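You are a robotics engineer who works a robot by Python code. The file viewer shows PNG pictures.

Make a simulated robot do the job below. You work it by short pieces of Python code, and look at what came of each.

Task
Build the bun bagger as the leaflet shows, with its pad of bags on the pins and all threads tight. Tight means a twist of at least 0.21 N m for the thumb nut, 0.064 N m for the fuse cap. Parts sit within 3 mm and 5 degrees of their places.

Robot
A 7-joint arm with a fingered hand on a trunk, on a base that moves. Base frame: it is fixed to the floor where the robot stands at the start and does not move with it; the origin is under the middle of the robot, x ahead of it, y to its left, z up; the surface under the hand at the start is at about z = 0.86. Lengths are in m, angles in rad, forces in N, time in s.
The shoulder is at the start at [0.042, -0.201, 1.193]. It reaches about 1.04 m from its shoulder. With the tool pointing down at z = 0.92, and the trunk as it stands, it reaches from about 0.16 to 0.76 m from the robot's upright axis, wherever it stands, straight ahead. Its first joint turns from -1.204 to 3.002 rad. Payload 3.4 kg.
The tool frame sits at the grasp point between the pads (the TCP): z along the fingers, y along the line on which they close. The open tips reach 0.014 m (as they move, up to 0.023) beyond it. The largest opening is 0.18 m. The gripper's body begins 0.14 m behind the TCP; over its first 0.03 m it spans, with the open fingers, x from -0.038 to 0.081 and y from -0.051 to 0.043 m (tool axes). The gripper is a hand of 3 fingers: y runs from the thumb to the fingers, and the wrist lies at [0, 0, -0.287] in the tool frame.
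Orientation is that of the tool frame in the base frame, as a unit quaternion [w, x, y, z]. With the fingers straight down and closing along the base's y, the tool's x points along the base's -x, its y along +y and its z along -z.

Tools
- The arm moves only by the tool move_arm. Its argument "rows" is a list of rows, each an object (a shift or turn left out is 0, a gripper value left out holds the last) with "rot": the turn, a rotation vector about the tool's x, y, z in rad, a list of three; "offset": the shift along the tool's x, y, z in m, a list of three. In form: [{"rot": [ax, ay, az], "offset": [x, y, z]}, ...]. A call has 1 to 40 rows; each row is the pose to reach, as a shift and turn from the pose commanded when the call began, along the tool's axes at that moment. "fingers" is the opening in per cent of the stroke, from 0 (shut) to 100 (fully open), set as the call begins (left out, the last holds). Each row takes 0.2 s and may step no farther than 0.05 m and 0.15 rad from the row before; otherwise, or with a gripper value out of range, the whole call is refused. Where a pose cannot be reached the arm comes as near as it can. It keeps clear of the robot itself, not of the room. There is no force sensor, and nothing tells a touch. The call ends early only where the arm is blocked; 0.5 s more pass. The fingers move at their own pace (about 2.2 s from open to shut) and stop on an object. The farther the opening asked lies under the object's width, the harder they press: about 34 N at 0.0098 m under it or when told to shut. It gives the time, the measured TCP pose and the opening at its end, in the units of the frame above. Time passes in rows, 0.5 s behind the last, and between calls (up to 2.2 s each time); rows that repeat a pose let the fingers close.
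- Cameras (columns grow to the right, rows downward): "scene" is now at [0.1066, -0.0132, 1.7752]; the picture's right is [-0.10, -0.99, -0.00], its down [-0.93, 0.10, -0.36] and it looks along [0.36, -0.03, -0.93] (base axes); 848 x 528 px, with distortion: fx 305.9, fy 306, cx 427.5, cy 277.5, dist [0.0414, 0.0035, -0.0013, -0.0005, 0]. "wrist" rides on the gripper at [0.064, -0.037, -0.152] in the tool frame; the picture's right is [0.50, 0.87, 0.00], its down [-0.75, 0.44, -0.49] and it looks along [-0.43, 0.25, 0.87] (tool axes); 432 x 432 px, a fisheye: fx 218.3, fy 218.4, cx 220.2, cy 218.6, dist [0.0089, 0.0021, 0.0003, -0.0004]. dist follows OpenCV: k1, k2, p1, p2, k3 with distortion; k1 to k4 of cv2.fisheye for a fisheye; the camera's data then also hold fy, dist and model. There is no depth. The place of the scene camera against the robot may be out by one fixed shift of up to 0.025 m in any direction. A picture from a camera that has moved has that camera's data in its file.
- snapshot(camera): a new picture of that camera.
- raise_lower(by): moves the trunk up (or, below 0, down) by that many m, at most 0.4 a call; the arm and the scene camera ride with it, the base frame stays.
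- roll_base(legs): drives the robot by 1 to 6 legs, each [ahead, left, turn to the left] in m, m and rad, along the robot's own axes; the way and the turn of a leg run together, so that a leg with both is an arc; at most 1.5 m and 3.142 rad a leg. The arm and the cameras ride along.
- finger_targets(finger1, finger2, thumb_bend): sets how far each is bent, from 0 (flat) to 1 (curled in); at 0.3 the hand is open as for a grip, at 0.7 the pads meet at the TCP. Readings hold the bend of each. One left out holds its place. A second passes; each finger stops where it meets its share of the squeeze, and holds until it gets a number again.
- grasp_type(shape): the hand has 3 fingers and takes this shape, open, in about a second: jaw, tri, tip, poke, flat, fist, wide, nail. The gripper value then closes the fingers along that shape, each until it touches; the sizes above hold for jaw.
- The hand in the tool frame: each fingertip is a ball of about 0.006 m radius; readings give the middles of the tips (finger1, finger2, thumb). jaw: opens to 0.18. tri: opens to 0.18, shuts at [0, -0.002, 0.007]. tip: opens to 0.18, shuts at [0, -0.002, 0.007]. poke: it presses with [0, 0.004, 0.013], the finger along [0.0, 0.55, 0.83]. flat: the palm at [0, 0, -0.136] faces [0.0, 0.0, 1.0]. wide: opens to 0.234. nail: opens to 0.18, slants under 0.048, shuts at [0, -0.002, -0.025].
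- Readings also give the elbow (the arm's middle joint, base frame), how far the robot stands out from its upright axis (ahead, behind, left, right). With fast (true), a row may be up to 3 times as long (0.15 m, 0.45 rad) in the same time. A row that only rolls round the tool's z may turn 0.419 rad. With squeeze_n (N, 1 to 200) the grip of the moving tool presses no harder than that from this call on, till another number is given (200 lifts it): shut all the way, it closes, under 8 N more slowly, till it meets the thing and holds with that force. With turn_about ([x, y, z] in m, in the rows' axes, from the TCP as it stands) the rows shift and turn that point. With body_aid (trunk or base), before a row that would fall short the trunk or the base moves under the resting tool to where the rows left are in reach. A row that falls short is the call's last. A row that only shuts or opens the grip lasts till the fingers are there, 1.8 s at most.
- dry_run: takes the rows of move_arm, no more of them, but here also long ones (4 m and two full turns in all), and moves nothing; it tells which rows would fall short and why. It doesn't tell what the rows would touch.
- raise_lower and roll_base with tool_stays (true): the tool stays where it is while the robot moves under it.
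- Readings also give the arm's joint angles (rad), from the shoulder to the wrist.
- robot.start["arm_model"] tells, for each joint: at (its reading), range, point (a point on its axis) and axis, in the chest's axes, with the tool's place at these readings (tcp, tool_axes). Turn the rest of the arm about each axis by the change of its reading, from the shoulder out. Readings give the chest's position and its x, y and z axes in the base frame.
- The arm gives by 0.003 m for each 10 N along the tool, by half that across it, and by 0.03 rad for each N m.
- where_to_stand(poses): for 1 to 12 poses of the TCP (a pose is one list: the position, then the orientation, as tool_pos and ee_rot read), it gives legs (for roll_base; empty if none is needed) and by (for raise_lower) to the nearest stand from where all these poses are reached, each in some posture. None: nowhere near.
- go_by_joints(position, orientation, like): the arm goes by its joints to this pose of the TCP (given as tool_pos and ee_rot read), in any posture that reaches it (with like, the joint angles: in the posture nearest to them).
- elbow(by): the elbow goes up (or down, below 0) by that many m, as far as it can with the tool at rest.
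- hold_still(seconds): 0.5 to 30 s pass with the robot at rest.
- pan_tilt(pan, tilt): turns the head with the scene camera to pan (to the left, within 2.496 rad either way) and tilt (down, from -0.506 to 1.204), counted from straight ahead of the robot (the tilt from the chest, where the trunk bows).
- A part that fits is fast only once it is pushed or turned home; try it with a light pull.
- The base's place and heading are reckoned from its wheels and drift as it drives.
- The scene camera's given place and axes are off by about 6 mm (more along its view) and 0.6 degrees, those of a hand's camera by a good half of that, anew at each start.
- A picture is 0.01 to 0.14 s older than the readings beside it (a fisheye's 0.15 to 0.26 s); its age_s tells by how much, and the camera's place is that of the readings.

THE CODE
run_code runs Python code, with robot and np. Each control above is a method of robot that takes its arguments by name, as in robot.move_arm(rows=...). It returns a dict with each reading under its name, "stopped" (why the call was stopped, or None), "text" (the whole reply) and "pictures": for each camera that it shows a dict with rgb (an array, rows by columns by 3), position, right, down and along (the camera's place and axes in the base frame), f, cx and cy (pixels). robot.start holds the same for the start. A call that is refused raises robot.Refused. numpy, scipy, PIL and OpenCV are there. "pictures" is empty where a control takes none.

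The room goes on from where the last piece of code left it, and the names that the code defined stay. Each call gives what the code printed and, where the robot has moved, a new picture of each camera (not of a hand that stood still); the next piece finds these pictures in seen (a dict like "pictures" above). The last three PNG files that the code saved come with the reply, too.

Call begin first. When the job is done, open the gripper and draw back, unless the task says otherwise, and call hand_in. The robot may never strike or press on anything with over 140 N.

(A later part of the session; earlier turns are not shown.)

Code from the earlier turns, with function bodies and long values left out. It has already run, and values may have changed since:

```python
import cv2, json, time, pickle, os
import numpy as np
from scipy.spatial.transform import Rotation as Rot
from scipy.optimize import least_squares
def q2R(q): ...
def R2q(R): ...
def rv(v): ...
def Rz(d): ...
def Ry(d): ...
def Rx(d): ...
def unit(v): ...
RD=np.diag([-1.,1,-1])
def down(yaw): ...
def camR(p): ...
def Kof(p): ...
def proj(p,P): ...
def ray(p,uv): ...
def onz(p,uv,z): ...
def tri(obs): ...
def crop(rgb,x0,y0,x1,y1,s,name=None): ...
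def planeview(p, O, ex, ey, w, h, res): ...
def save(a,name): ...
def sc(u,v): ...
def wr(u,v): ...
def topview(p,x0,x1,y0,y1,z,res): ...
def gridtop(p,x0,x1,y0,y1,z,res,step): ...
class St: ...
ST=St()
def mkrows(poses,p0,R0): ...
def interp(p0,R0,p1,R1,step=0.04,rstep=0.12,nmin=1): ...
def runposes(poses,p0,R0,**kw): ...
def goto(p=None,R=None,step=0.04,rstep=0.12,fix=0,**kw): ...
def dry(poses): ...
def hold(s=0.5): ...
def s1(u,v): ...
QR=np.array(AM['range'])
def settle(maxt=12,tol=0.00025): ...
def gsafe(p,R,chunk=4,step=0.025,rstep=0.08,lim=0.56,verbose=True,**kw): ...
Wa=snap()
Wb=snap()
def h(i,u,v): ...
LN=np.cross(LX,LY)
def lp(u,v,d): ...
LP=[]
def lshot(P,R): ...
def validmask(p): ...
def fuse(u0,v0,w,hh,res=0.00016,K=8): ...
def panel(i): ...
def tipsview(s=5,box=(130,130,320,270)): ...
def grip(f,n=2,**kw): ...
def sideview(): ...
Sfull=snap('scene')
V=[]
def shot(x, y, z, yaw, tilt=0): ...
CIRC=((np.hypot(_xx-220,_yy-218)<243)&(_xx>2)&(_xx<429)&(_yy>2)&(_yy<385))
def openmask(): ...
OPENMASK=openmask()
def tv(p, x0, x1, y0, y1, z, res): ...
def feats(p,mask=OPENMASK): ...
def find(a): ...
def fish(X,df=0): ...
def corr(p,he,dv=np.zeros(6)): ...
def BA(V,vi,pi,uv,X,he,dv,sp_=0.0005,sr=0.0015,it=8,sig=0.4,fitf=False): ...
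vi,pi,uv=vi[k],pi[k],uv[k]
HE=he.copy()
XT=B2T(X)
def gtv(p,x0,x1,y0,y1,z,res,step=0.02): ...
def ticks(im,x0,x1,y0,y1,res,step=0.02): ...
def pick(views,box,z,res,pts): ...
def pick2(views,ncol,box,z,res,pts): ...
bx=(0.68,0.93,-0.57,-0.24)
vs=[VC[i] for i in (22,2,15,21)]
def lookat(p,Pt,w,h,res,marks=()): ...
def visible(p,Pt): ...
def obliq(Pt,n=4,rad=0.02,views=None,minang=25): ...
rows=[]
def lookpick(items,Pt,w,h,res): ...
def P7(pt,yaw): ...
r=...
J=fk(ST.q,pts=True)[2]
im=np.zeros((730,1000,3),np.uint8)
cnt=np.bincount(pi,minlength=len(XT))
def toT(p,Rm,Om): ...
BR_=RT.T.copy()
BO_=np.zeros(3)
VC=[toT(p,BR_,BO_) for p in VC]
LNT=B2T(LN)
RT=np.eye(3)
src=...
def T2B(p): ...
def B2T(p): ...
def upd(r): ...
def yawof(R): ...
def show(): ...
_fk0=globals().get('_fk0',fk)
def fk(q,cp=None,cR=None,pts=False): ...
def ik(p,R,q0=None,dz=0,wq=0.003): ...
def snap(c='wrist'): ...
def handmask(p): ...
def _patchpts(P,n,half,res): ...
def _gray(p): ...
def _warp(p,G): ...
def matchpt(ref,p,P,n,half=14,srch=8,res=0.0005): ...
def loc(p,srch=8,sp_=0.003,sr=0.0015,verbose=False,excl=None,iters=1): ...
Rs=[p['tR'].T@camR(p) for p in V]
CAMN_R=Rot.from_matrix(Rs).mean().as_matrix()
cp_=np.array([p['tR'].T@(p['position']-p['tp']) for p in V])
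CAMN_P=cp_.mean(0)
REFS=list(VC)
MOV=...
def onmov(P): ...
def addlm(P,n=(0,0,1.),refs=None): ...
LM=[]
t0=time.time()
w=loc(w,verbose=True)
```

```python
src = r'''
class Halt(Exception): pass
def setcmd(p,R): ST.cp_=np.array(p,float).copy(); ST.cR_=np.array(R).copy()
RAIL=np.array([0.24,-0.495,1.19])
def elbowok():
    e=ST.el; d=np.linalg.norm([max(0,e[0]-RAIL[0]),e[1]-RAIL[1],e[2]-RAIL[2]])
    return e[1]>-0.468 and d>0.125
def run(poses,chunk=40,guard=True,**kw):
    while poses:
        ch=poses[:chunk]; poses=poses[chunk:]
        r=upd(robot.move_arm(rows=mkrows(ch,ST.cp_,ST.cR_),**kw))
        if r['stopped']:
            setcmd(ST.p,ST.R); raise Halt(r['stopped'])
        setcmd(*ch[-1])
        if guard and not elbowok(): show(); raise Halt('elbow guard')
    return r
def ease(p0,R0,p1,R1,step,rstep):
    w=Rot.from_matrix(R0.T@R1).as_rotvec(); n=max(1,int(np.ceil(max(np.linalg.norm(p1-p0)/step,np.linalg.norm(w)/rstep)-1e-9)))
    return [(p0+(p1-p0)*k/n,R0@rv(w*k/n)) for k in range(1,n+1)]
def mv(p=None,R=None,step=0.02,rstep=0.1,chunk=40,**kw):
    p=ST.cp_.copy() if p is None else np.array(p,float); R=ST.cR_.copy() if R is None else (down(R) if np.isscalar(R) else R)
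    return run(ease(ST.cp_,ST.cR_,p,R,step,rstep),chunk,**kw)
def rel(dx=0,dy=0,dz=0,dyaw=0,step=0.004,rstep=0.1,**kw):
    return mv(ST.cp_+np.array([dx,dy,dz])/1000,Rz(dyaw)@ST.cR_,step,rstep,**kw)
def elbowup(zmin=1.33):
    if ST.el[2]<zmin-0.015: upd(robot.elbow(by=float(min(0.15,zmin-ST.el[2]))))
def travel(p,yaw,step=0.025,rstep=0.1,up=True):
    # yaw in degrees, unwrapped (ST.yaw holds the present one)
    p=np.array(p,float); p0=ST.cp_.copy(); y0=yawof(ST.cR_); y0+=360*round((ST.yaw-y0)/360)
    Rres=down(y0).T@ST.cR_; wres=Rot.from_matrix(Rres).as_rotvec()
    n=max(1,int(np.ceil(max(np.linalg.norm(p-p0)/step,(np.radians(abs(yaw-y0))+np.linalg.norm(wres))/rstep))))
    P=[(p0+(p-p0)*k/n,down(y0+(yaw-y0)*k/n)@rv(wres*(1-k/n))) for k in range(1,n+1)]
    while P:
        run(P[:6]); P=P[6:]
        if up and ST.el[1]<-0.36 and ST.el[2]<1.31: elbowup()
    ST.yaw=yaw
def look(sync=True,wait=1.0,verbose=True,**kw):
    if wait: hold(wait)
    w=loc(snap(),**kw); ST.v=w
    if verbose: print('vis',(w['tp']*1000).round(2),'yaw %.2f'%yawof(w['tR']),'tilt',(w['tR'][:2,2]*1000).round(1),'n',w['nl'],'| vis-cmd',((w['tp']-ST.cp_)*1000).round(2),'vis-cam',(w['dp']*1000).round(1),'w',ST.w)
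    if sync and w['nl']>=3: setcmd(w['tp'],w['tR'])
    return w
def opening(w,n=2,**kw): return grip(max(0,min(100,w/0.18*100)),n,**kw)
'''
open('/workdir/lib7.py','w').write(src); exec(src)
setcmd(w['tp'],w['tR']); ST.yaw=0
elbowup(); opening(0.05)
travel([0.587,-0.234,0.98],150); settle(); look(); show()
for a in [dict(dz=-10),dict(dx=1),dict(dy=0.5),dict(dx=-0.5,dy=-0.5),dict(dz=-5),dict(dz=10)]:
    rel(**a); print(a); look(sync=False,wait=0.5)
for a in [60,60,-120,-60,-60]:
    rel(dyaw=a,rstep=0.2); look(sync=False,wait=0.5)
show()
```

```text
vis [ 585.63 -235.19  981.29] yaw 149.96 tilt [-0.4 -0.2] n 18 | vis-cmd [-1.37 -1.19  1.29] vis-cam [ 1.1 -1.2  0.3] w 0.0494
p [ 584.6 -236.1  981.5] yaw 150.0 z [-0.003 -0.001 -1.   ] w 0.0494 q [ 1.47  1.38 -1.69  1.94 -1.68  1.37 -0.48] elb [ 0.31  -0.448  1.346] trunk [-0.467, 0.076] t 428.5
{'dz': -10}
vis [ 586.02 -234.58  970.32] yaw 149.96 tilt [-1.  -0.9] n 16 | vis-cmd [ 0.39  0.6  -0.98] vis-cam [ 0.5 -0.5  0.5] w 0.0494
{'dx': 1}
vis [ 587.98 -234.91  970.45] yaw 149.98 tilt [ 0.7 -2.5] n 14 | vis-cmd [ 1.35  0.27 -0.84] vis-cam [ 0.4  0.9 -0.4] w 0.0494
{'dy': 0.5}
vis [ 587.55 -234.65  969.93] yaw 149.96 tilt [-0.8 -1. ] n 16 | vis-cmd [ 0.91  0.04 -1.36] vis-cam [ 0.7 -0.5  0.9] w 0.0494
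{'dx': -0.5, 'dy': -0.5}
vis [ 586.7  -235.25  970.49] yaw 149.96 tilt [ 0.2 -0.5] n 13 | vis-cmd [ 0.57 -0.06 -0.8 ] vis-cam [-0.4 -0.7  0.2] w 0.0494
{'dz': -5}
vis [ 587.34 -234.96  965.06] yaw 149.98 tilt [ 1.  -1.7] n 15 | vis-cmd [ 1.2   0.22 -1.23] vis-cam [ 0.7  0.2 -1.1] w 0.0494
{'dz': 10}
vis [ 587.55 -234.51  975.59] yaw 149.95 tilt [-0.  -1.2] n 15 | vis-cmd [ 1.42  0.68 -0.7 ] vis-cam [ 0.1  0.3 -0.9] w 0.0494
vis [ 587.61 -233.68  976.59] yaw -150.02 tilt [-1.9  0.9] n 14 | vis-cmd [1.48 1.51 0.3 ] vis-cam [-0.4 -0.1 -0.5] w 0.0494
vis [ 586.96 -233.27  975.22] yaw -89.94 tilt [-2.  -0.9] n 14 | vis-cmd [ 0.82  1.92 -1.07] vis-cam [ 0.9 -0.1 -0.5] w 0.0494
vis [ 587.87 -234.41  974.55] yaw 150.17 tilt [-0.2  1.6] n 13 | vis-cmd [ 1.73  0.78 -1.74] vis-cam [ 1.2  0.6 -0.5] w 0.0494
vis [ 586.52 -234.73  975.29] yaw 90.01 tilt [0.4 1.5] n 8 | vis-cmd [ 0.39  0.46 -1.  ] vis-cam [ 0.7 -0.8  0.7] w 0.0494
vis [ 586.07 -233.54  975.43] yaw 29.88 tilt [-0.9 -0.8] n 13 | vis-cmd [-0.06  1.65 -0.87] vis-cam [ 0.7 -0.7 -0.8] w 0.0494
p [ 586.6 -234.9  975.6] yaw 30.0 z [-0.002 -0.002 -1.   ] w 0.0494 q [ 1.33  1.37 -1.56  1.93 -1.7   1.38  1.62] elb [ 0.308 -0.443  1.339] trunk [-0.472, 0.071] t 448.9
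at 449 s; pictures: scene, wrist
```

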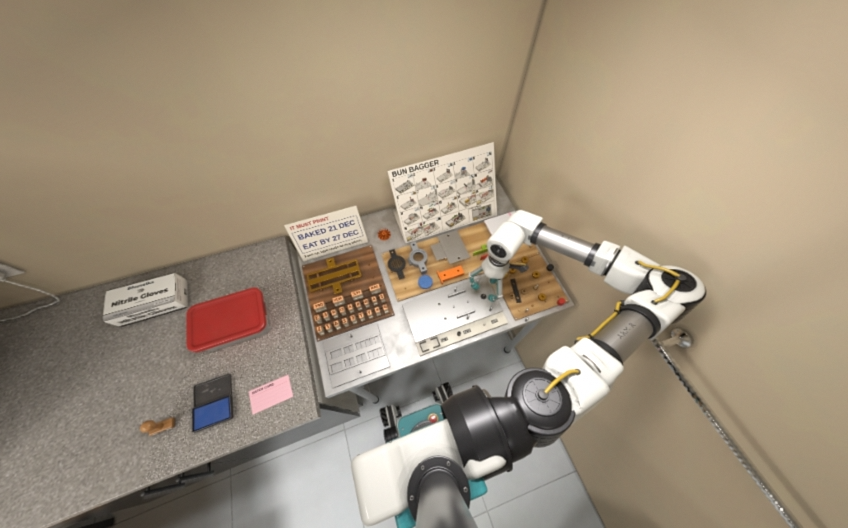

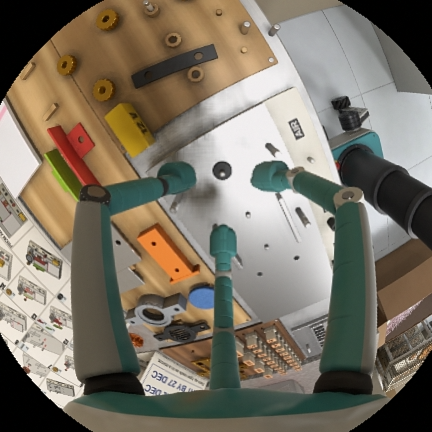

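```python
ST.yaw=30
travel([0.587,-0.234,0.975],150)
look(wait=0.5)
for t in (0.5,0.5,1,1,2,3): look(sync=False,wait=t)
for a in [dict(dx=1),dict(dz=-5),dict(dy=-1)]:
    rel(**a); print(a)
    for t in (0,0.5,1,2): look(sync=False,wait=t)
```

```text
vis [ 588.29 -233.29  974.29] yaw 149.91 tilt [ 4.8 -0.5] n 15 | vis-cmd [ 1.29  0.71 -0.71] vis-cam [-0.2 -0.7  0.1] w 0.0494
vis [ 588.31 -233.34  974.19] yaw 149.85 tilt [ 4.7 -0.4] n 14 | vis-cmd [ 0.01 -0.05 -0.11] vis-cam [-0.2 -0.7 -0.1] w 0.0494
vis [ 588.31 -233.27  974.19] yaw 149.85 tilt [ 4.9 -0.5] n 15 | vis-cmd [ 0.02  0.02 -0.1 ] vis-cam [-0.2 -0.7 -0.1] w 0.0494
vis [ 588.34 -233.27  974.21] yaw 149.86 tilt [ 4.9 -0.4] n 15 | vis-cmd [ 0.05  0.03 -0.09] vis-cam [-0.2 -0.7 -0. ] w 0.0494
vis [ 588.31 -233.27  974.19] yaw 149.85 tilt [ 4.8 -0.5] n 15 | vis-cmd [ 0.02  0.02 -0.1 ] vis-cam [-0.2 -0.7 -0.1] w 0.0494
vis [ 588.31 -233.25  974.2 ] yaw 149.86 tilt [ 4.8 -0.5] n 16 | vis-cmd [ 0.02  0.04 -0.1 ] vis-cam [-0.2 -0.7 -0.1] w 0.0494
vis [ 588.34 -233.29  974.19] yaw 149.86 tilt [ 4.8 -0.4] n 15 | vis-cmd [ 0.04  0.01 -0.11] vis-cam [-0.2 -0.7 -0.1] w 0.0494
{'dx': 1}
vis [ 588.34 -233.27  974.14] yaw 149.85 tilt [ 5.  -0.5] n 14 | vis-cmd [-0.95  0.02 -0.16] vis-cam [-0.3 -0.7 -0. ] w 0.0494
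vis [ 588.75 -233.22  974.02] yaw 149.85 tilt [ 5.1 -0.6] n 14 | vis-cmd [-0.54  0.07 -0.27] vis-cam [-0.3 -0.7  0.2] w 0.0494
vis [ 588.7  -233.17  973.91] yaw 149.86 tilt [ 5.1 -0.6] n 14 | vis-cmd [-0.59  0.13 -0.39] vis-cam [-0.3 -0.6  0. ] w 0.0494
vis [ 588.72 -233.2   973.97] yaw 149.85 tilt [ 5.1 -0.7] n 14 | vis-cmd [-0.58  0.09 -0.33] vis-cam [-0.3 -0.7  0.1] w 0.0494
{'dz': -5}
vis [ 588.49 -234.05  970.25] yaw 149.83 tilt [ 4.8 -0.7] n 13 | vis-cmd [-0.81 -0.76  0.96] vis-cam [ 0.5  0.4 -0.2] w 0.0494
vis [ 588.87 -233.63  969.52] yaw 149.83 tilt [ 5.1 -0.7] n 15 | vis-cmd [-0.42 -0.33  0.23] vis-cam [ 1.   0.6 -0.8] w 0.0494
vis [ 588.9  -233.57  969.55] yaw 149.84 tilt [ 5.1 -0.6] n 16 | vis-cmd [-0.4  -0.27  0.26] vis-cam [ 1.   0.6 -0.9] w 0.0494
vis [ 588.88 -233.59  969.57] yaw 149.83 tilt [ 5.1 -0.6] n 16 | vis-cmd [-0.41 -0.3   0.27] vis-cam [ 1.   0.7 -0.9] w 0.0494
{'dy': -1}
vis [ 588.91 -233.59  969.57] yaw 149.84 tilt [ 5.2 -0.6] n 16 | vis-cmd [-0.38  0.7   0.27] vis-cam [ 0.9  1.3 -0.7] w 0.0494
vis [ 589.06 -234.27  969.03] yaw 149.84 tilt [ 5.  -1.2] n 14 | vis-cmd [-0.23  0.02 -0.26] vis-cam [-0.8  0.5 -0.4] w 0.0494
vis [ 589.01 -234.32  969.04] yaw 149.83 tilt [ 5.  -1.1] n 14 | vis-cmd [-0.29 -0.03 -0.25] vis-cam [-0.8  0.4 -0.5] w 0.0494
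vis [ 589.   -234.31  969.04] yaw 149.83 tilt [ 5.  -1.2] n 14 | vis-cmd [-0.3  -0.01 -0.26] vis-cam [-0.8  0.5 -0.5] w 0.0494
at 476 s; pictures: scene, wrist
```

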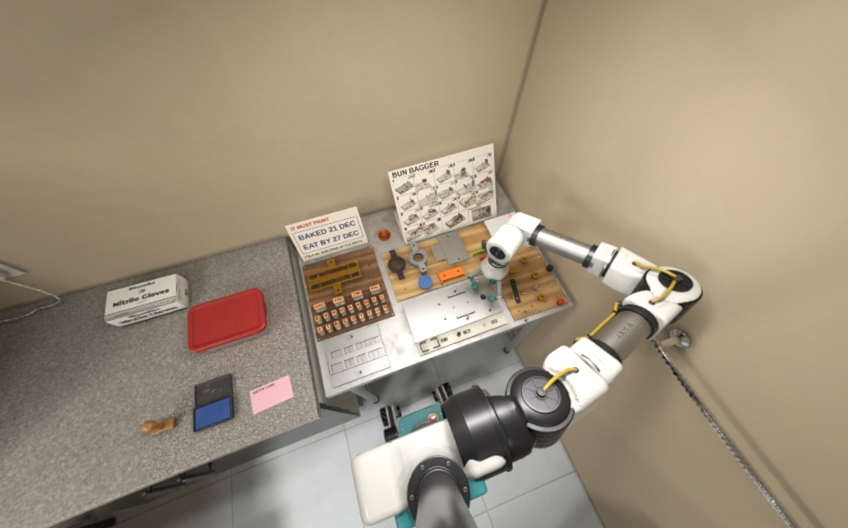

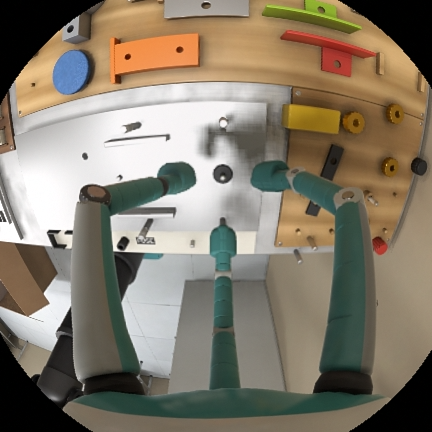

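```python
w=ST.v
def toolpt(w,uv,ang):
    # point in the radial plane of a finger (angle in the tool's xy), returns r, z
    r=w['tR'].T@ray(w,uv); c=w['tR'].T@(w['position']-w['tp']); n=np.array([-np.sin(np.radians(ang)),np.cos(np.radians(ang)),0])
    P=c-r*(c@n)/(r@n); return round(float(P[:2]@[np.cos(np.radians(ang)),np.sin(np.radians(ang))])*1000,1),round(P[2]*1000,1)
for n,a,b in [('closed',(317,210),(130,207)),('35',(338,200),(103,198)),('50',(347,198),(95,196)),('180',(374,195),(68,193)),('nail0',(360,198),(77,195))]:
    print(n,toolpt(w,a,-90),toolpt(w,b,30))
print('base',toolpt(w,(342,385),-90),toolpt(w,(112,385),30))
CAM_P=w['tR'].T@(w['position']-w['tp']); CAM_R=w['tR'].T@camR(w); print(CAM_P)
Wa_,Wb_=toT(corr(Wa,HE),BR_,BO_),toT(corr(Wb,HE),BR_,BO_)
def h(i,u,v): return ([Wa_,Wb_][i],((u-648*i)/1.5-.17,v/1.5-.17))
print('sign TR',tri([h(0,362,381),h(1,1121,389),(VC[25],(238,362))]))
print('sign BR',tri([h(0,403,287),h(1,1165,287),(VC[25],(249,291))]))
save(np.hstack([crop(VC[25],150,220,370,400,4),crop(VC[13],110,0,330,180,4)]),'sg.png')
```

```text
closed (-204.6, np.float64(186.7)) (-194.5, np.float64(186.0))
35 (-734.6, np.float64(831.2)) (-858.3, np.float64(988.4))
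50 (-2496.5, np.float64(2909.7)) (-2951.7, np.float64(3494.0))
180 (611.7, np.float64(-736.9)) (617.1, np.float64(-751.9))
nail0 (1816.7, np.float64(-2115.7)) (1042.8, np.float64(-1244.6))
base (-62.9, np.float64(-128.9)) (-58.6, np.float64(-128.1))
[ 0.0599 -0.0373 -0.1526]
sign TR (array([1.0206, 0.0893, 1.0282]), [4.36, 5.19, 11.96])
sign BR (array([1.0018, 0.1173, 0.8539]), [1.01, 0.92, 2.33])
at 476 s; pictures: sg.png
```

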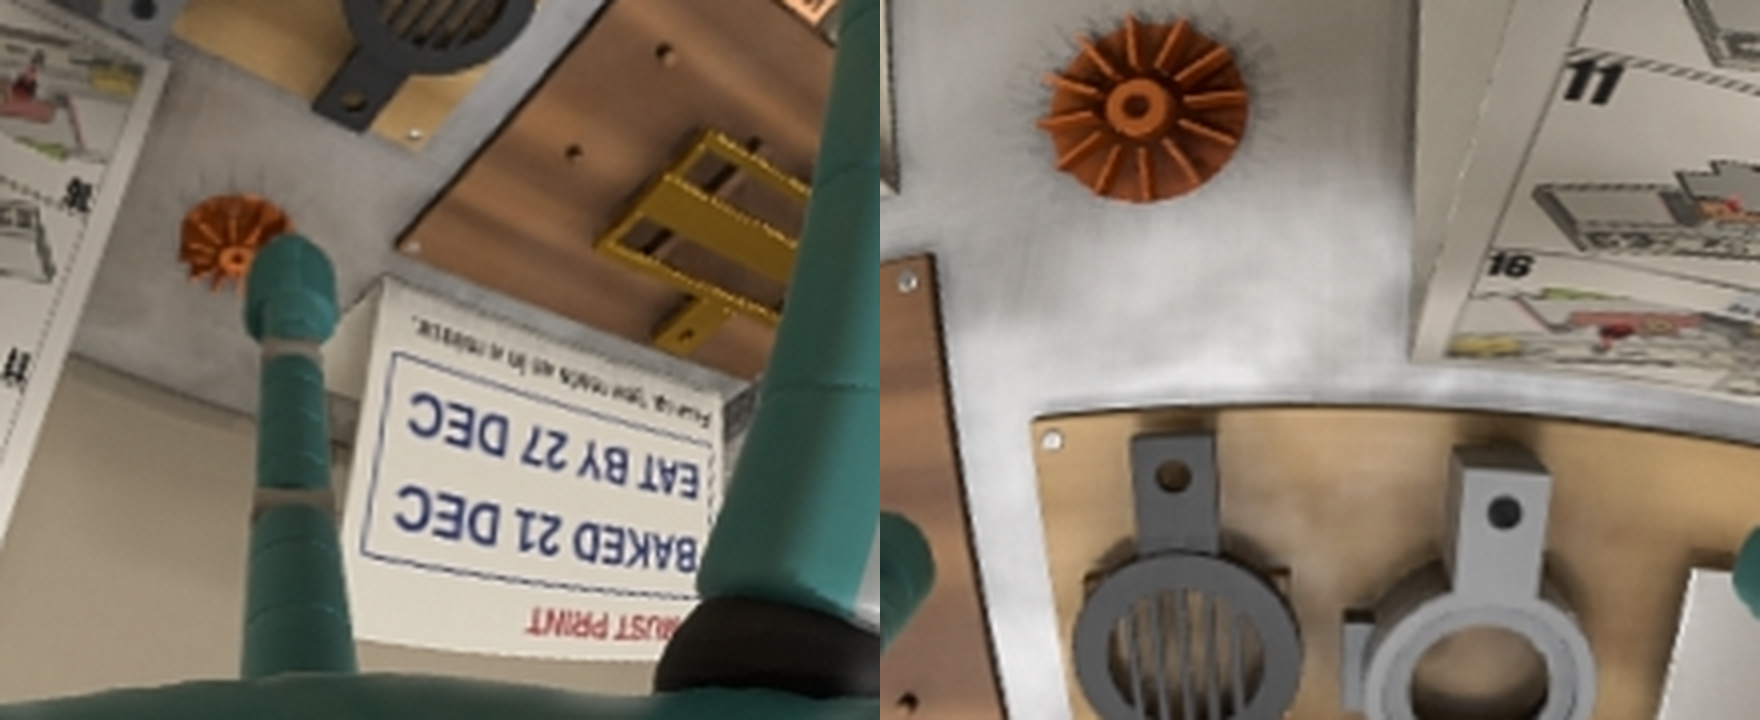

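```python
s6=open('/workdir/lib6.py').read().replace("for t,(bx_,k0,k1) in zip(p['tips'],","for t,(bx_,k0,k1) in zip(p['tips'][::-1],")
open('/workdir/lib6.py','w').write(s6)
_c=CAMN_P.copy(); exec(s6); CAMN_P=_c
for n,a,b in [('closed',(317,210),(130,207)),('35',(338,200),(103,198)),('50',(347,198),(95,196)),('180',(374,195),(68,193)),('nail0',(360,198),(77,195))]:
    print(n,toolpt(w,b,-90),toolpt(w,a,30))
print('base',toolpt(w,(112,385),-90),toolpt(w,(342,385),30))
print('sign TR',tri([h(0,362,381),h(1,1121,389),(VC[25],(150+325/4,220+635/4))]))
S=toT(Sfull,BR_,BO_); print(onz(S,(437,268),1.0))
Rb_=np.array(ST.r['robot x, y, heading']); print('robot',BR_@[Rb_[0],Rb_[1],0]+BO_,np.degrees(Rb_[2])-7.7)
```

```text
closed (53.0, np.float64(-63.7)) (51.2, np.float64(-64.3))
35 (66.5, np.float64(-67.4)) (63.1, np.float64(-64.9))
50 (70.2, np.float64(-69.0)) (67.3, np.float64(-66.8))
180 (81.0, np.float64(-76.8)) (78.4, np.float64(-74.7))
nail0 (77.0, np.float64(-74.9)) (72.1, np.float64(-71.7))
base (33.0, np.float64(-139.3)) (32.3, np.float64(-140.0))
sign TR (array([1.0457, 0.1016, 1.0281]), [0.28, 0.18, 0.16])
[1.0785 0.0815 1.    ]
robot [0.1861 0.1313 0.    ] -0.6526191198908746
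at 476 s; pictures: none, as the robot has not moved
```

```python
src = r'''
def rebase(obs):
    # obs: located views; moves the base->table transform so that listed and seen tool poses agree
    global BR_,BO_
    dth=np.mean([o['dr'][2] for o in obs]); c=np.mean([o['tp']-o['dp'] for o in obs],0); d=np.mean([o['dp'] for o in obs],0)
    Rm=rv([0,0,dth]); BR_=Rm@BR_; BO_=Rm@(BO_-c)+c+d; upd(ST.r); print('rebase',np.degrees(dth).round(3),(d*1000).round(2))
def reloc():
    w=snap(); q=loc(w,srch=40,sp_=0.03,sr=0.03,verbose=True,iters=2); rebase([q])
    w=snap(); q=loc(w,sp_=0.01,sr=0.01,verbose=True); rebase([q]); setcmd(q['tp'],q['tR']); ST.yaw=yawof(q['tR'])+360*round((ST.yaw-yawof(q['tR']))/360); return q
def stand():
    b=np.array(ST.r['robot x, y, heading']); P=BR_@[b[0],b[1],0]+BO_; hd=np.degrees(b[2]+np.arctan2(BR_[1,0],BR_[0,0])); print('stand',P[:2].round(3),round(hd,1),'shoulder',fk(ST.q,pts=True)[2][1].round(3))
def servo(p,yaw=None,R=None,tol=0.0003,n=5,verbose=False,**kw):
    R=down(yaw) if R is None else R; p=np.array(p,float)
    for i in range(n+1):
        w=look(verbose=verbose,wait=0.8,**kw); e=p-w['tp']; a=np.linalg.norm(Rot.from_matrix(w['tR'].T@R).as_rotvec())
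        if (np.linalg.norm(e[:2])<tol and abs(e[2])<2*tol and a<0.005) or i==n or w['nl']<3: break
        mv(p,R if a>0.003 else ST.cR_,step=0.004)
    print('servo',i,'err',(e*1000).round(2),'ang %.4f'%a,'n',w['nl'])
    return w
'''
open('/workdir/lib8.py','w').write(src); exec(src)
travel([0.72,-0.22,1.05],60); opening(0.18); settle(); show()
upd(robot.roll_base(legs=[[0,-0.034,0],[0,0,0.273],[0.03,0,0]])); hold(15); settle(); stand(); show()
q=reloc(); stand(); show()
```

```text
p [ 720.2 -221.4 1049.4] yaw 60.1 z [-0.005  0.002 -1.   ] w 0.1781 q [ 1.36  1.08 -1.37  1.54 -1.67  1.59  0.96] elb [ 0.412 -0.396  1.339] trunk [-0.482, 0.06] t 484.9
stand [0.217 0.102] 15.5 shoulder [ 0.29  -0.089  1.376]
p [ 823.   -90.2 1050.5] yaw 76.0 z [-0.006  0.001 -1.   ] w 0.1785 q [ 1.36  1.08 -1.37  1.54 -1.67  1.59  0.96] elb [ 0.573 -0.343  1.34 ] trunk [-0.482, 0.06] t 504.7
loc n=36/38 med 0.13 dp [-0.07  3.1  -0.01] dr [ 0.3 -2.   6.2] tcp [ 823.49  -85.11 1049.6 ]
rebase 0.356 [-0.07  3.1  -0.01]
loc n=36/37 med 0.15 dp [-0.02  0.01 -0.  ] dr [ 0.4 -2.  -0. ] tcp [ 823.47  -85.1  1049.6 ]
rebase -0.001 [-0.02  0.01 -0.  ]
stand [0.216 0.101] 15.9 shoulder [ 0.29  -0.089  1.376]
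p [ 823.   -87.1 1050.5] yaw 76.3 z [-0.006  0.001 -1.   ] w 0.1785 q [ 1.36  1.08 -1.37  1.54 -1.67  1.59  0.96] elb [ 0.575 -0.342  1.34 ] trunk [-0.482, 0.06] t 504.7
at 505 s; pictures: scene, wrist
```

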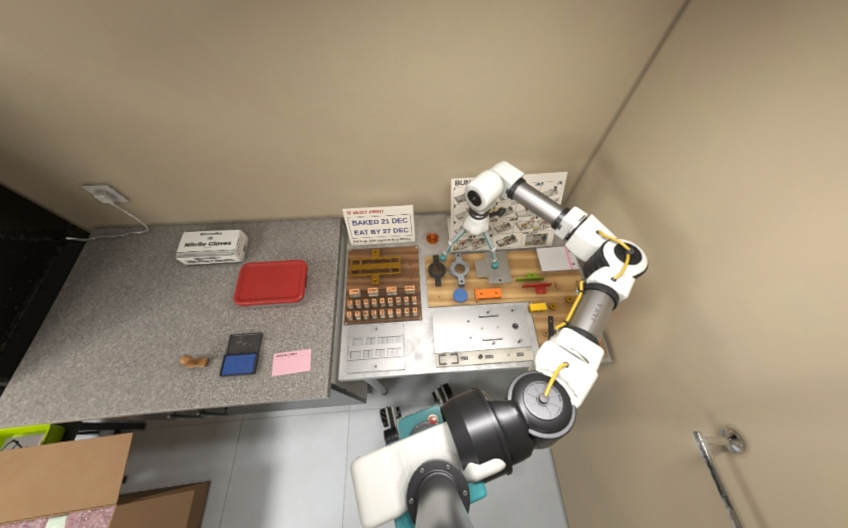

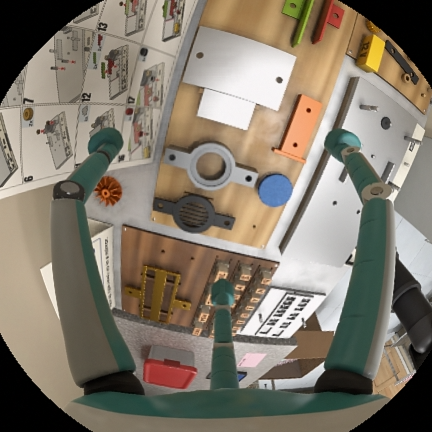

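```python
upd(robot.roll_base(legs=[[0.005,0.02,0]])); hold(12); settle(); q=reloc(); stand()
opening(0.062)
travel([0.85,0.0,1.03],0)
upd(robot.raise_lower(by=-0.17,tool_stays=True)); hold(2); settle(); look(); stand(); show()
print(dry([(np.array([0.9,0.031,1.03]),down(-48)),(np.array([1.002,0.031,0.96]),down(-48)),(np.array([1.002,0.031,0.878]),down(-48))]))
print(ik(np.array([1.002,0.031,0.878]),down(-48)))
```

```text
loc n=38/39 med 0.14 dp [-0.02 -0.43  1.07] dr [ 2.1 -0.3 -0.4] tcp [ 824.27  -70.53 1049.2 ]
rebase -0.023 [-0.02 -0.43  1.07]
loc n=37/40 med 0.15 dp [ 0.01  0.05 -0.03] dr [ 1.8 -0.2 -0. ] tcp [ 824.28  -70.48 1049.17]
rebase -0.001 [ 0.01  0.05 -0.03]
stand [0.216 0.122] 15.8 shoulder [ 0.29  -0.071  1.377]
vis [ 850.11    0.84 1029.73] yaw -0.04 tilt [-0.9  3.5] n 42 | vis-cmd [ 0.11  0.84 -0.27] vis-cam [ 0.9  1.3 -0.9] w 0.0611
stand [0.216 0.122] 15.8 shoulder [ 0.307 -0.065  1.205]
p [ 850.6   -2.5 1029.9] yaw -0.0 z [-0.002  0.004 -1.   ] w 0.0611 q [ 1.63  0.91 -1.25  1.45 -1.62  1.88  2.38] elb [ 0.635 -0.267  1.214] trunk [-0.312, 0.23] t 535.7
every row is in reach
fingertips at the last pose, as now bent (base frame): [[0.978, 0.195, 0.87], [1.027, 0.154, 0.871], [0.966, 0.133, 0.87]]
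(array([ 1.4992,  0.5318, -1.3235,  0.6535, -1.784 ,  1.5878,  2.7893]), np.float64(7.74374330544284e-05))
at 536 s; pictures: scene, wrist
```

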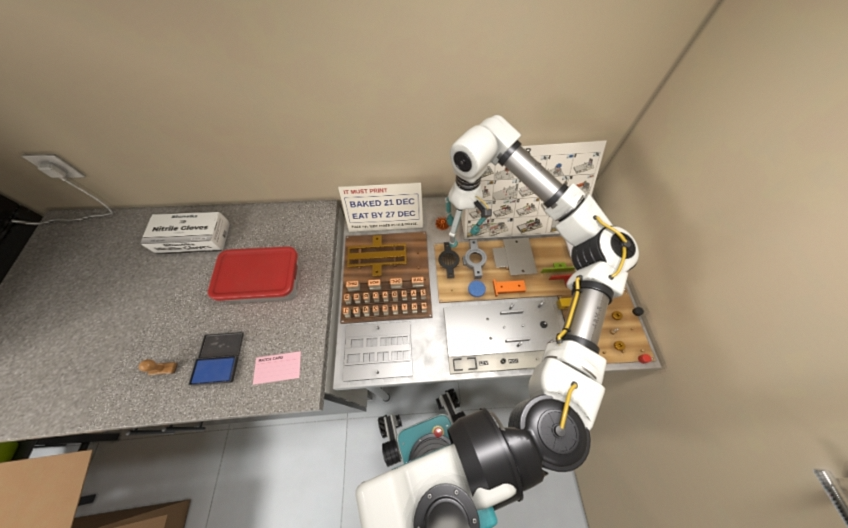

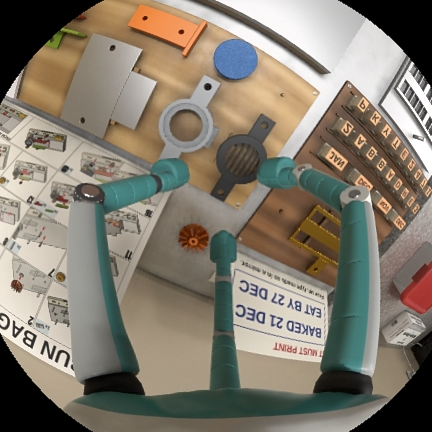

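```python
src = r'''
def _samp(p,P):
    m=proj(p,P).astype(np.float32); m2=m.reshape(-1,m.shape[-2],2)
    if 'f32' not in p: p['f32']=np.asarray(p['rgb']).astype(np.float32)
    _gray(p)
    return cv2.remap(p['f32'],m2[...,0],m2[...,1],cv2.INTER_CUBIC),cv2.remap(p['m8'],m2[...,0],m2[...,1],cv2.INTER_NEAREST)
def edges(p,P,N,rng=0.0015,sign=0,ch=None,thr=2.0,usemask=True):
    # P points, N unit normals (in the plane); returns shift to the strongest edge, strength
    res=0.0001; t=np.arange(-int(rng/res)-4,int(rng/res)+5)*res
    Tn=np.cross(N,[0,0,1.]); acc=0
    for o in (-0.0004,0,0.0004):
        im,mk=_samp(p,(P+o*Tn)[:,None]+t[None,:,None]*N[:,None]); acc=acc+im/3
    im=cv2.GaussianBlur(acc,(9,1),2.0); g=(im[:,2:]-im[:,:-2])/2*5
    if ch is not None: g=g@np.array(ch,np.float32); g=np.abs(g) if sign==0 else sign*g
    else: g=np.linalg.norm(g,axis=2)/1.7 if sign==0 else sign*g.mean(2)
    g=g[:,3:-3]; t=t[4:-4]; k=g.argmax(1); s=g[np.arange(len(g)),k]; ok=(k>0)&(k<g.shape[1]-1)&(s>thr)
    if usemask: ok&=mk.min(1)>0
    return t[k],np.where(ok,s,0)
def fitcirc(views,c,r,rng=0.0015,fitz=False,fitr=True,arc=None,n=48,it=3,quiet=False,**kw):
    if isinstance(views,dict): views=[views]
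    c=np.array(c,float); a=np.linspace(0,2*np.pi,n,endpoint=False) if arc is None else np.radians(np.linspace(arc[0],arc[1],n))
    N=np.c_[np.cos(a),np.sin(a),0*a]
    for k in range(it):
        ob=[]
        for p in views:
            d,s=edges(p,c+r*N,N,rng if k==0 else min(rng,0.001),**kw); ok=s>0
            if ok.sum()>3: ob.append((p['position'],(c+(r+d[:,None])*N)[ok]-p['position'],np.minimum(1,s[ok]/np.median(s[ok]))))
        if not ob: print('fitcirc: no edges'); return c,r
        def f(x):
            z=x[2] if fitz else c[2]; rr=x[3] if fitr else r
            return np.concatenate([(np.linalg.norm((C+D*((z-C[2])/D[:,2:3]))[:,:2]-x[:2],axis=1)-rr)*w for C,D,w in ob]+[1e-3*(x[2:]-[c[2],r])])*1000
        s=least_squares(f,np.r_[c,r],loss='cauchy',f_scale=0.2,x_scale=1e-3); c=s.x[:3].copy(); r=s.x[3]
    if not quiet: print('circ',(c*1000).round(2),'d %.2f'%(2000*r),'n',len(s.fun)-2,'med %.2f'%np.median(np.abs(s.fun)))
    return c,r
def circ(c,r,n=40): a=np.linspace(0,2*np.pi,n+1); return np.array(c,float)+r*np.c_[np.cos(a),np.sin(a),0*a]
def zoom(p,P,half=45,s=7,lines=(),txt=None,gain=1.0):
    u,v=np.round(proj(p,np.array(P,float))).astype(int); im=crop(np.clip(np.asarray(p['rgb'])*gain,0,255),u-half,v-half,u+half,v+half,s).copy()
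    cols=[(255,0,255),(0,255,0),(0,160,255),(255,255,0),(255,0,0)]
    for i,L in enumerate(lines):
        q=(proj(p,L)+.5-[u-half,v-half])*s-.5
        cv2.polylines(im,[np.round(q*16).astype(np.int32)],False,cols[i%5],1,cv2.LINE_AA,4)
    if txt: cv2.putText(im,txt,(5,20),0,0.6,(255,255,0),2)
    return im
_nf=[0]
def out(*ims,cols=None):
    _nf[0]+=1; cols=cols or len(ims); H=max(i.shape[0] for i in ims); W=max(i.shape[1] for i in ims); rows=(len(ims)+cols-1)//cols
    a=np.zeros((H*rows,W*cols,3),np.uint8)
    for k,i in enumerate(ims): a[k//cols*H:k//cols*H+i.shape[0],k%cols*W:k%cols*W+i.shape[1]]=np.clip(i,0,255)
    save(a,'o%d.png'%_nf[0])
def intool(w,P): return (np.array(P,float)-w['tp'])@w['tR']
def fromtool(w,P): return np.array(P,float)@w['tR'].T+w['tp']
'''
open('/workdir/lib9.py','w').write(src); exec(src)
travel([0.93,0.031,0.96],-48,up=False); w1=look(); show()
travel([1.0,0.031,0.935],-48,step=0.012,up=False); w2=look(); show()
c,r=fitcirc([w1,w2,VC[13],VC[14]],[1.0018,0.0315,0.878],0.0027,rng=0.001,sign=1,fitz=True)
out(*[zoom(w,c,30,8,[circ(c,r),circ(c,0.008),circ([c[0],c[1],0.862],0.0255)]) for w in (w1,w2,VC[14])])
```

```text
vis [930.61  30.45 959.63] yaw -48.24 tilt [ 0.6 -5.2] n 9 | vis-cmd [ 0.61 -0.55 -0.37] vis-cam [ 0.3 -1.3 -1.1] w 0.0611
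p [929.5  28.4 960.2] yaw -48.2 z [ 0.002 -0.005 -1.   ] w 0.0611 q [ 1.34  0.65 -0.81  1.15 -2.07  1.97  3.  ] elb [ 0.668 -0.183  1.129] trunk [-0.307, 0.235] t 540.0
vis [1000.25   31.14  935.99] yaw -47.82 tilt [-1.2 -0.5] n 5 | vis-cmd [0.25 0.14 0.99] vis-cam [-0.3  0.1 -1.4] w 0.0611
p [1001.3   28.5  936.4] yaw -47.9 z [-0.004  0.    -1.   ] w 0.0611 q [ 1.44  0.51 -0.85  0.76 -2.16  1.84  2.78] elb [ 0.687 -0.132  1.153] trunk [-0.307, 0.235] t 543.8
circ [1001.92   31.7   877.48] d 6.61 n 192 med 0.17
at 544 s; pictures: scene, wrist, o1.png
```

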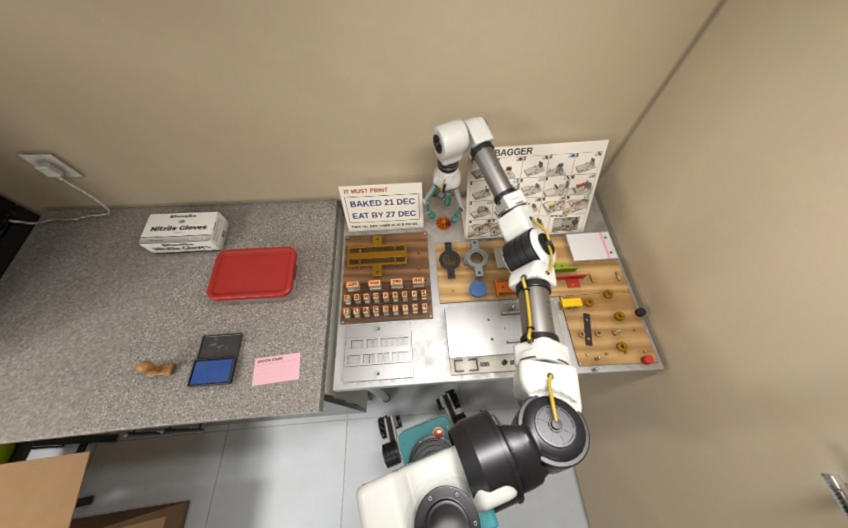

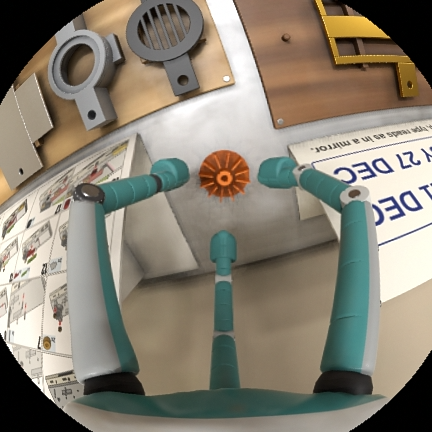

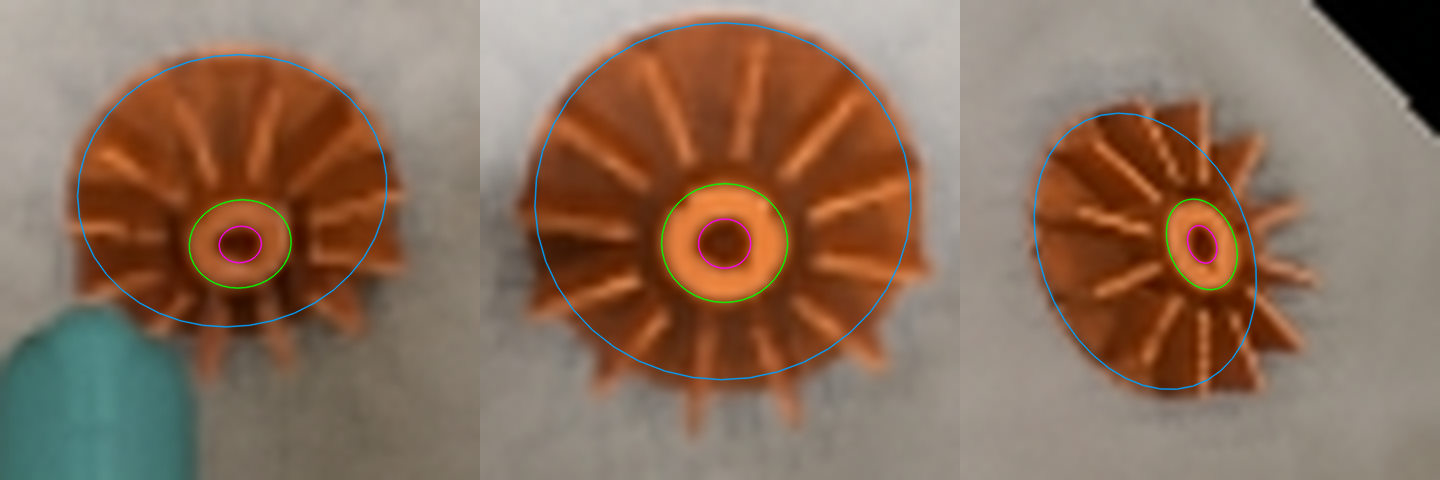

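```python
IMP=c.copy()
def bladephase(w,c,z):
    a=np.radians(np.arange(360)); P=np.array([c[0],c[1],z])+np.array([0.016,0.018,0.02,0.022])[None,:,None]*np.c_[np.cos(a),np.sin(a),0*a][:,None]
    im,mk=_samp(w,P); g=im.mean((1,2)); g=g-cv2.blur(np.r_[g,g,g][None],(31,1))[0,360:720]; g=np.maximum(g,0)**2*(mk.min(1)>0); f=(g*np.exp(12j*a)).sum(); return np.degrees(np.angle(f))/12,abs(f)/g.sum()
for z in (0.874,0.875,0.876,0.877): print(z,[np.round(bladephase(w,c,z),2) for w in (w1,w2,VC[13],VC[14])])
ph=bladephase(w2,c,0.876)[0]
# finger directions are at yaw+30, +150, +270 -> mid-gap when yaw = ph+15 mod 30
yw=-48+((ph+15+48+15)%30-15); print(yw)
opening(0.066); travel([c[0],c[1],0.91],yw,step=0.008,up=False); w=servo([c[0],c[1],0.91],yw); show()
out(zoom(w,c,60,6,[circ(fromtool(w,t)*[1,1,0]+[0,0,0.871],0.006) for t in ST.tips]))
```

```text
0.874 [array([1.54, 0.59]), array([2.96, 0.66]), array([4.25, 0.86]), array([13.25,  0.03])]
0.875 [array([2.12, 0.73]), array([3.07, 0.77]), array([4.09, 0.9 ]), array([3.87, 0.29])]
0.876 [array([2.67, 0.83]), array([3.16, 0.85]), array([3.93, 0.93]), array([3.71, 0.58])]
0.877 [array([3.18, 0.89]), array([3.25, 0.91]), array([3.77, 0.95]), array([3.71, 0.79])]
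-41.83988659482452
servo 5 err [-0.28 -0.43 -0.54] ang 0.0085 n 5
p [1002.5   29.9  910.9] yaw -41.4 z [ 0.003 -0.003 -1.   ] w 0.065 q [ 1.4   0.51 -0.87  0.76 -2.16  1.79  2.67] elb [ 0.681 -0.133  1.141] trunk [-0.307, 0.235] t 554.3
at 554 s; pictures: scene, wrist, o2.png
```

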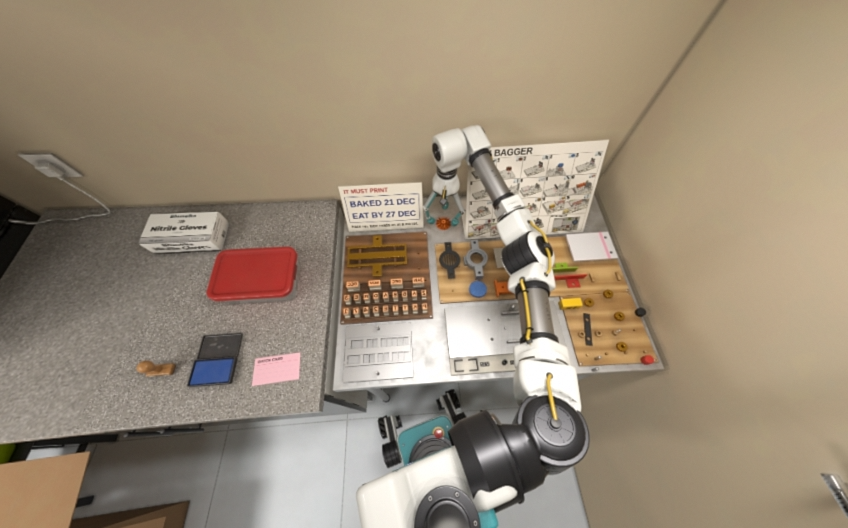

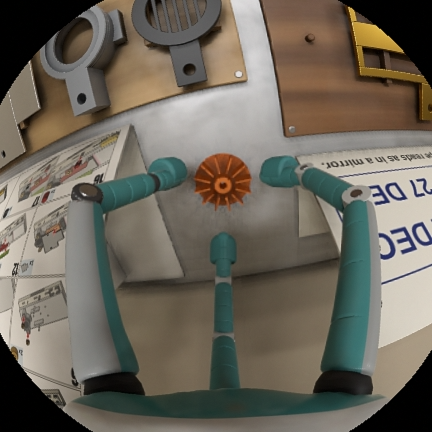

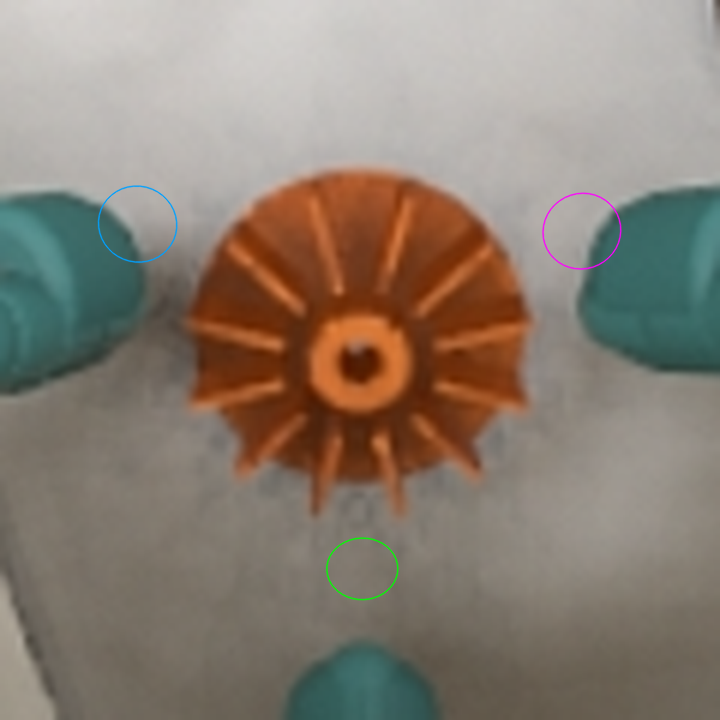

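```python
s8=open('/workdir/lib8.py').read().replace("and a<0.005) or","and a<0.011) or").replace("R if a>0.003 else ST.cR_","R if a>0.0105 else ST.cR_")
open('/workdir/lib8.py','w').write(s8); exec(s8)
mv([c[0],c[1],0.8785],step=0.005); w=look(); a0=zoom(w,c,60,5)
r=grip(0,n=1,squeeze_n=10); hold(1.5); print(ST.w,ST.r['bend'],ST.tips); w=look(sync=False); a1=zoom(w,c,60,5)
rel(dz=15); w=look(); print(ST.w); a2=zoom(w,w['tp'],60,5)
out(a0,a1,a2)
```

```text
vis [1001.68   32.22  877.77] yaw -41.41 tilt [ 4.2 -1.1] n 5 | vis-cmd [-0.24  0.53 -0.73] vis-cam [-1.  -0.1 -0.7] w 0.065
0.0474 [0.59, 0.59, 0.6] [[ 0.0271  0.016   0.0071]
 [-0.026   0.0167  0.0069]
 [-0.0001 -0.0284  0.0072]]
vis [1001.75   32.2   877.71] yaw -41.41 tilt [ 4.3 -1. ] n 5 | vis-cmd [ 0.07 -0.02 -0.06] vis-cam [-1.   0.  -0.8] w 0.0476
vis [1002.23   31.6   893.52] yaw -41.46 tilt [ 3.  -2.3] n 6 | vis-cmd [ 0.55 -0.62  0.75] vis-cam [ 1.   0.3 -0.5] w 0.0481
0.0481
at 563 s; pictures: scene, wrist, o3.png
```

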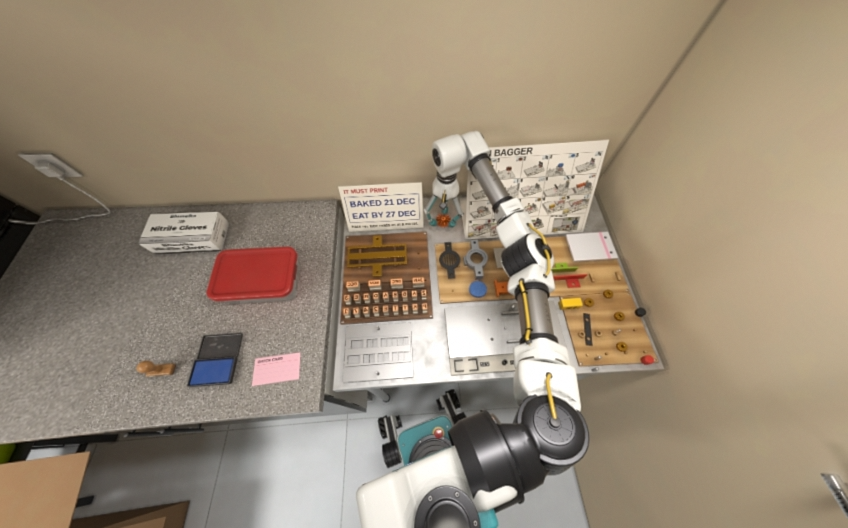

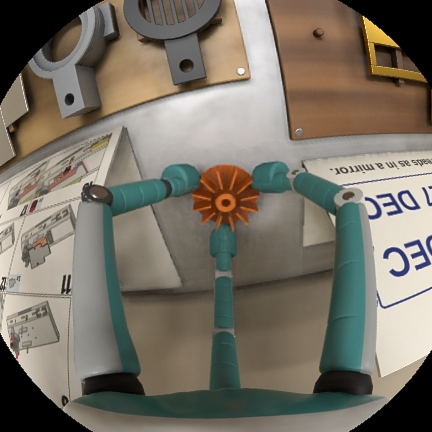

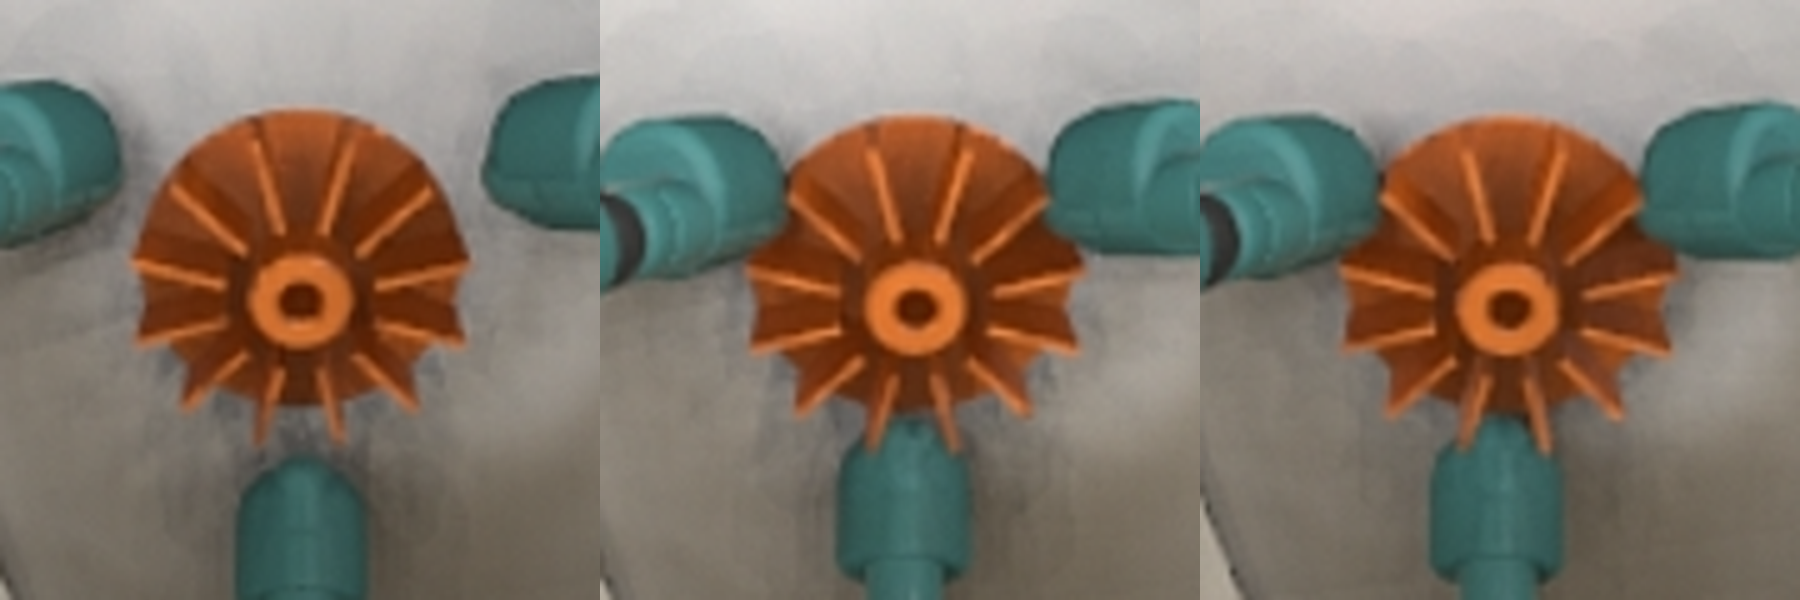

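```python
src = r'''
def toolview(w):
    # the same picture in a frame fixed to the tool, z up: origin at the TCP, as if yaw=0
    Rm=RD@w['tR'].T; q=toT(w,Rm,-Rm@w['tp']); return q
def handT(P,yaw): return Rz(yaw)@np.array(P,float)
'''
open('/workdir/lib10.py','w').write(src); exec(src)
t=toolview(w); h0=onz(t,proj(t,[0,0.0025,0]),0)
hub,_=fitcirc(t,[0,0.0025,-0.0002],0.008,sign=-1,usemask=False); fitcirc(t,hub,0.0033,rng=0.001,sign=1,usemask=False)
w_=toolview(w2); fitcirc([w1,w2,VC[13]],[IMP[0],IMP[1],0.8775],0.008,sign=-1,fitz=True)
vsb=[VC[i] for i in (5,8,17,18,19,3,4,7,6,16)]
DISC,_=fitcirc(vsb,[0.5875,-0.2338,0.8944],0.0105,sign=1,fitz=True)
SH,_=fitcirc(vsb,[0.5873,-0.2335,0.908],0.0028,rng=0.001,sign=-1,fitz=True)
rel(dz=50,step=0.012); travel([0.90,0.031,0.97],-30,up=False); travel([0.82,-0.03,1.0],0,up=False)
upd(robot.raise_lower(by=0.17,tool_stays=True)); hold(1); elbowup(1.34); look(); show()
travel([0.587,-0.234,0.96],60); settle(); w=look(); show()
t=toolview(w); hub,_=fitcirc(t,hub,0.008,sign=-1,usemask=False)
```

```text
circ [ 0.78  1.79 -0.2 ] d 15.70 n 48 med 0.11
circ [ 0.63  1.89 -0.2 ] d 6.80 n 48 med 0.09
circ [1002.01   31.74  877.15] d 15.61 n 137 med 0.18
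circ [ 587.19 -233.81  893.81] d 21.68 n 390 med 0.21
circ [ 586.99 -233.57  907.08] d 4.02 n 370 med 0.19
vis [ 820.22  -28.61 1000.89] yaw -0.37 tilt [1.5 0.8] n 39 | vis-cmd [0.22 1.39 0.89] vis-cam [1.4 0.5 0.5] w 0.0469
p [ 820.   -30.4 1002.4] yaw -0.4 z [ 0.002 -0.    -1.   ] w 0.0469 q [ 1.42  1.01 -1.56  1.54 -1.66  1.44  2.38] elb [ 0.595 -0.305  1.34 ] trunk [-0.477, 0.065] t 574.6
vis [ 588.11 -235.61  960.78] yaw 60.16 tilt [-2.3  0.9] n 17 | vis-cmd [ 1.11 -1.61  0.78] vis-cam [ 1.9  0.4 -0.7] w 0.0465
p [ 587.9 -238.1  961.3] yaw 60.0 z [ 0.001  0.003 -1.   ] w 0.0465 q [ 1.26  1.81 -1.66  2.13 -1.73  1.21  1.14] elb [ 0.336 -0.451  1.385] trunk [-0.473, 0.07] t 582.5
circ [ 0.81  1.36 -0.2 ] d 15.59 n 47 med 0.10
at 582 s; pictures: scene, wrist
```

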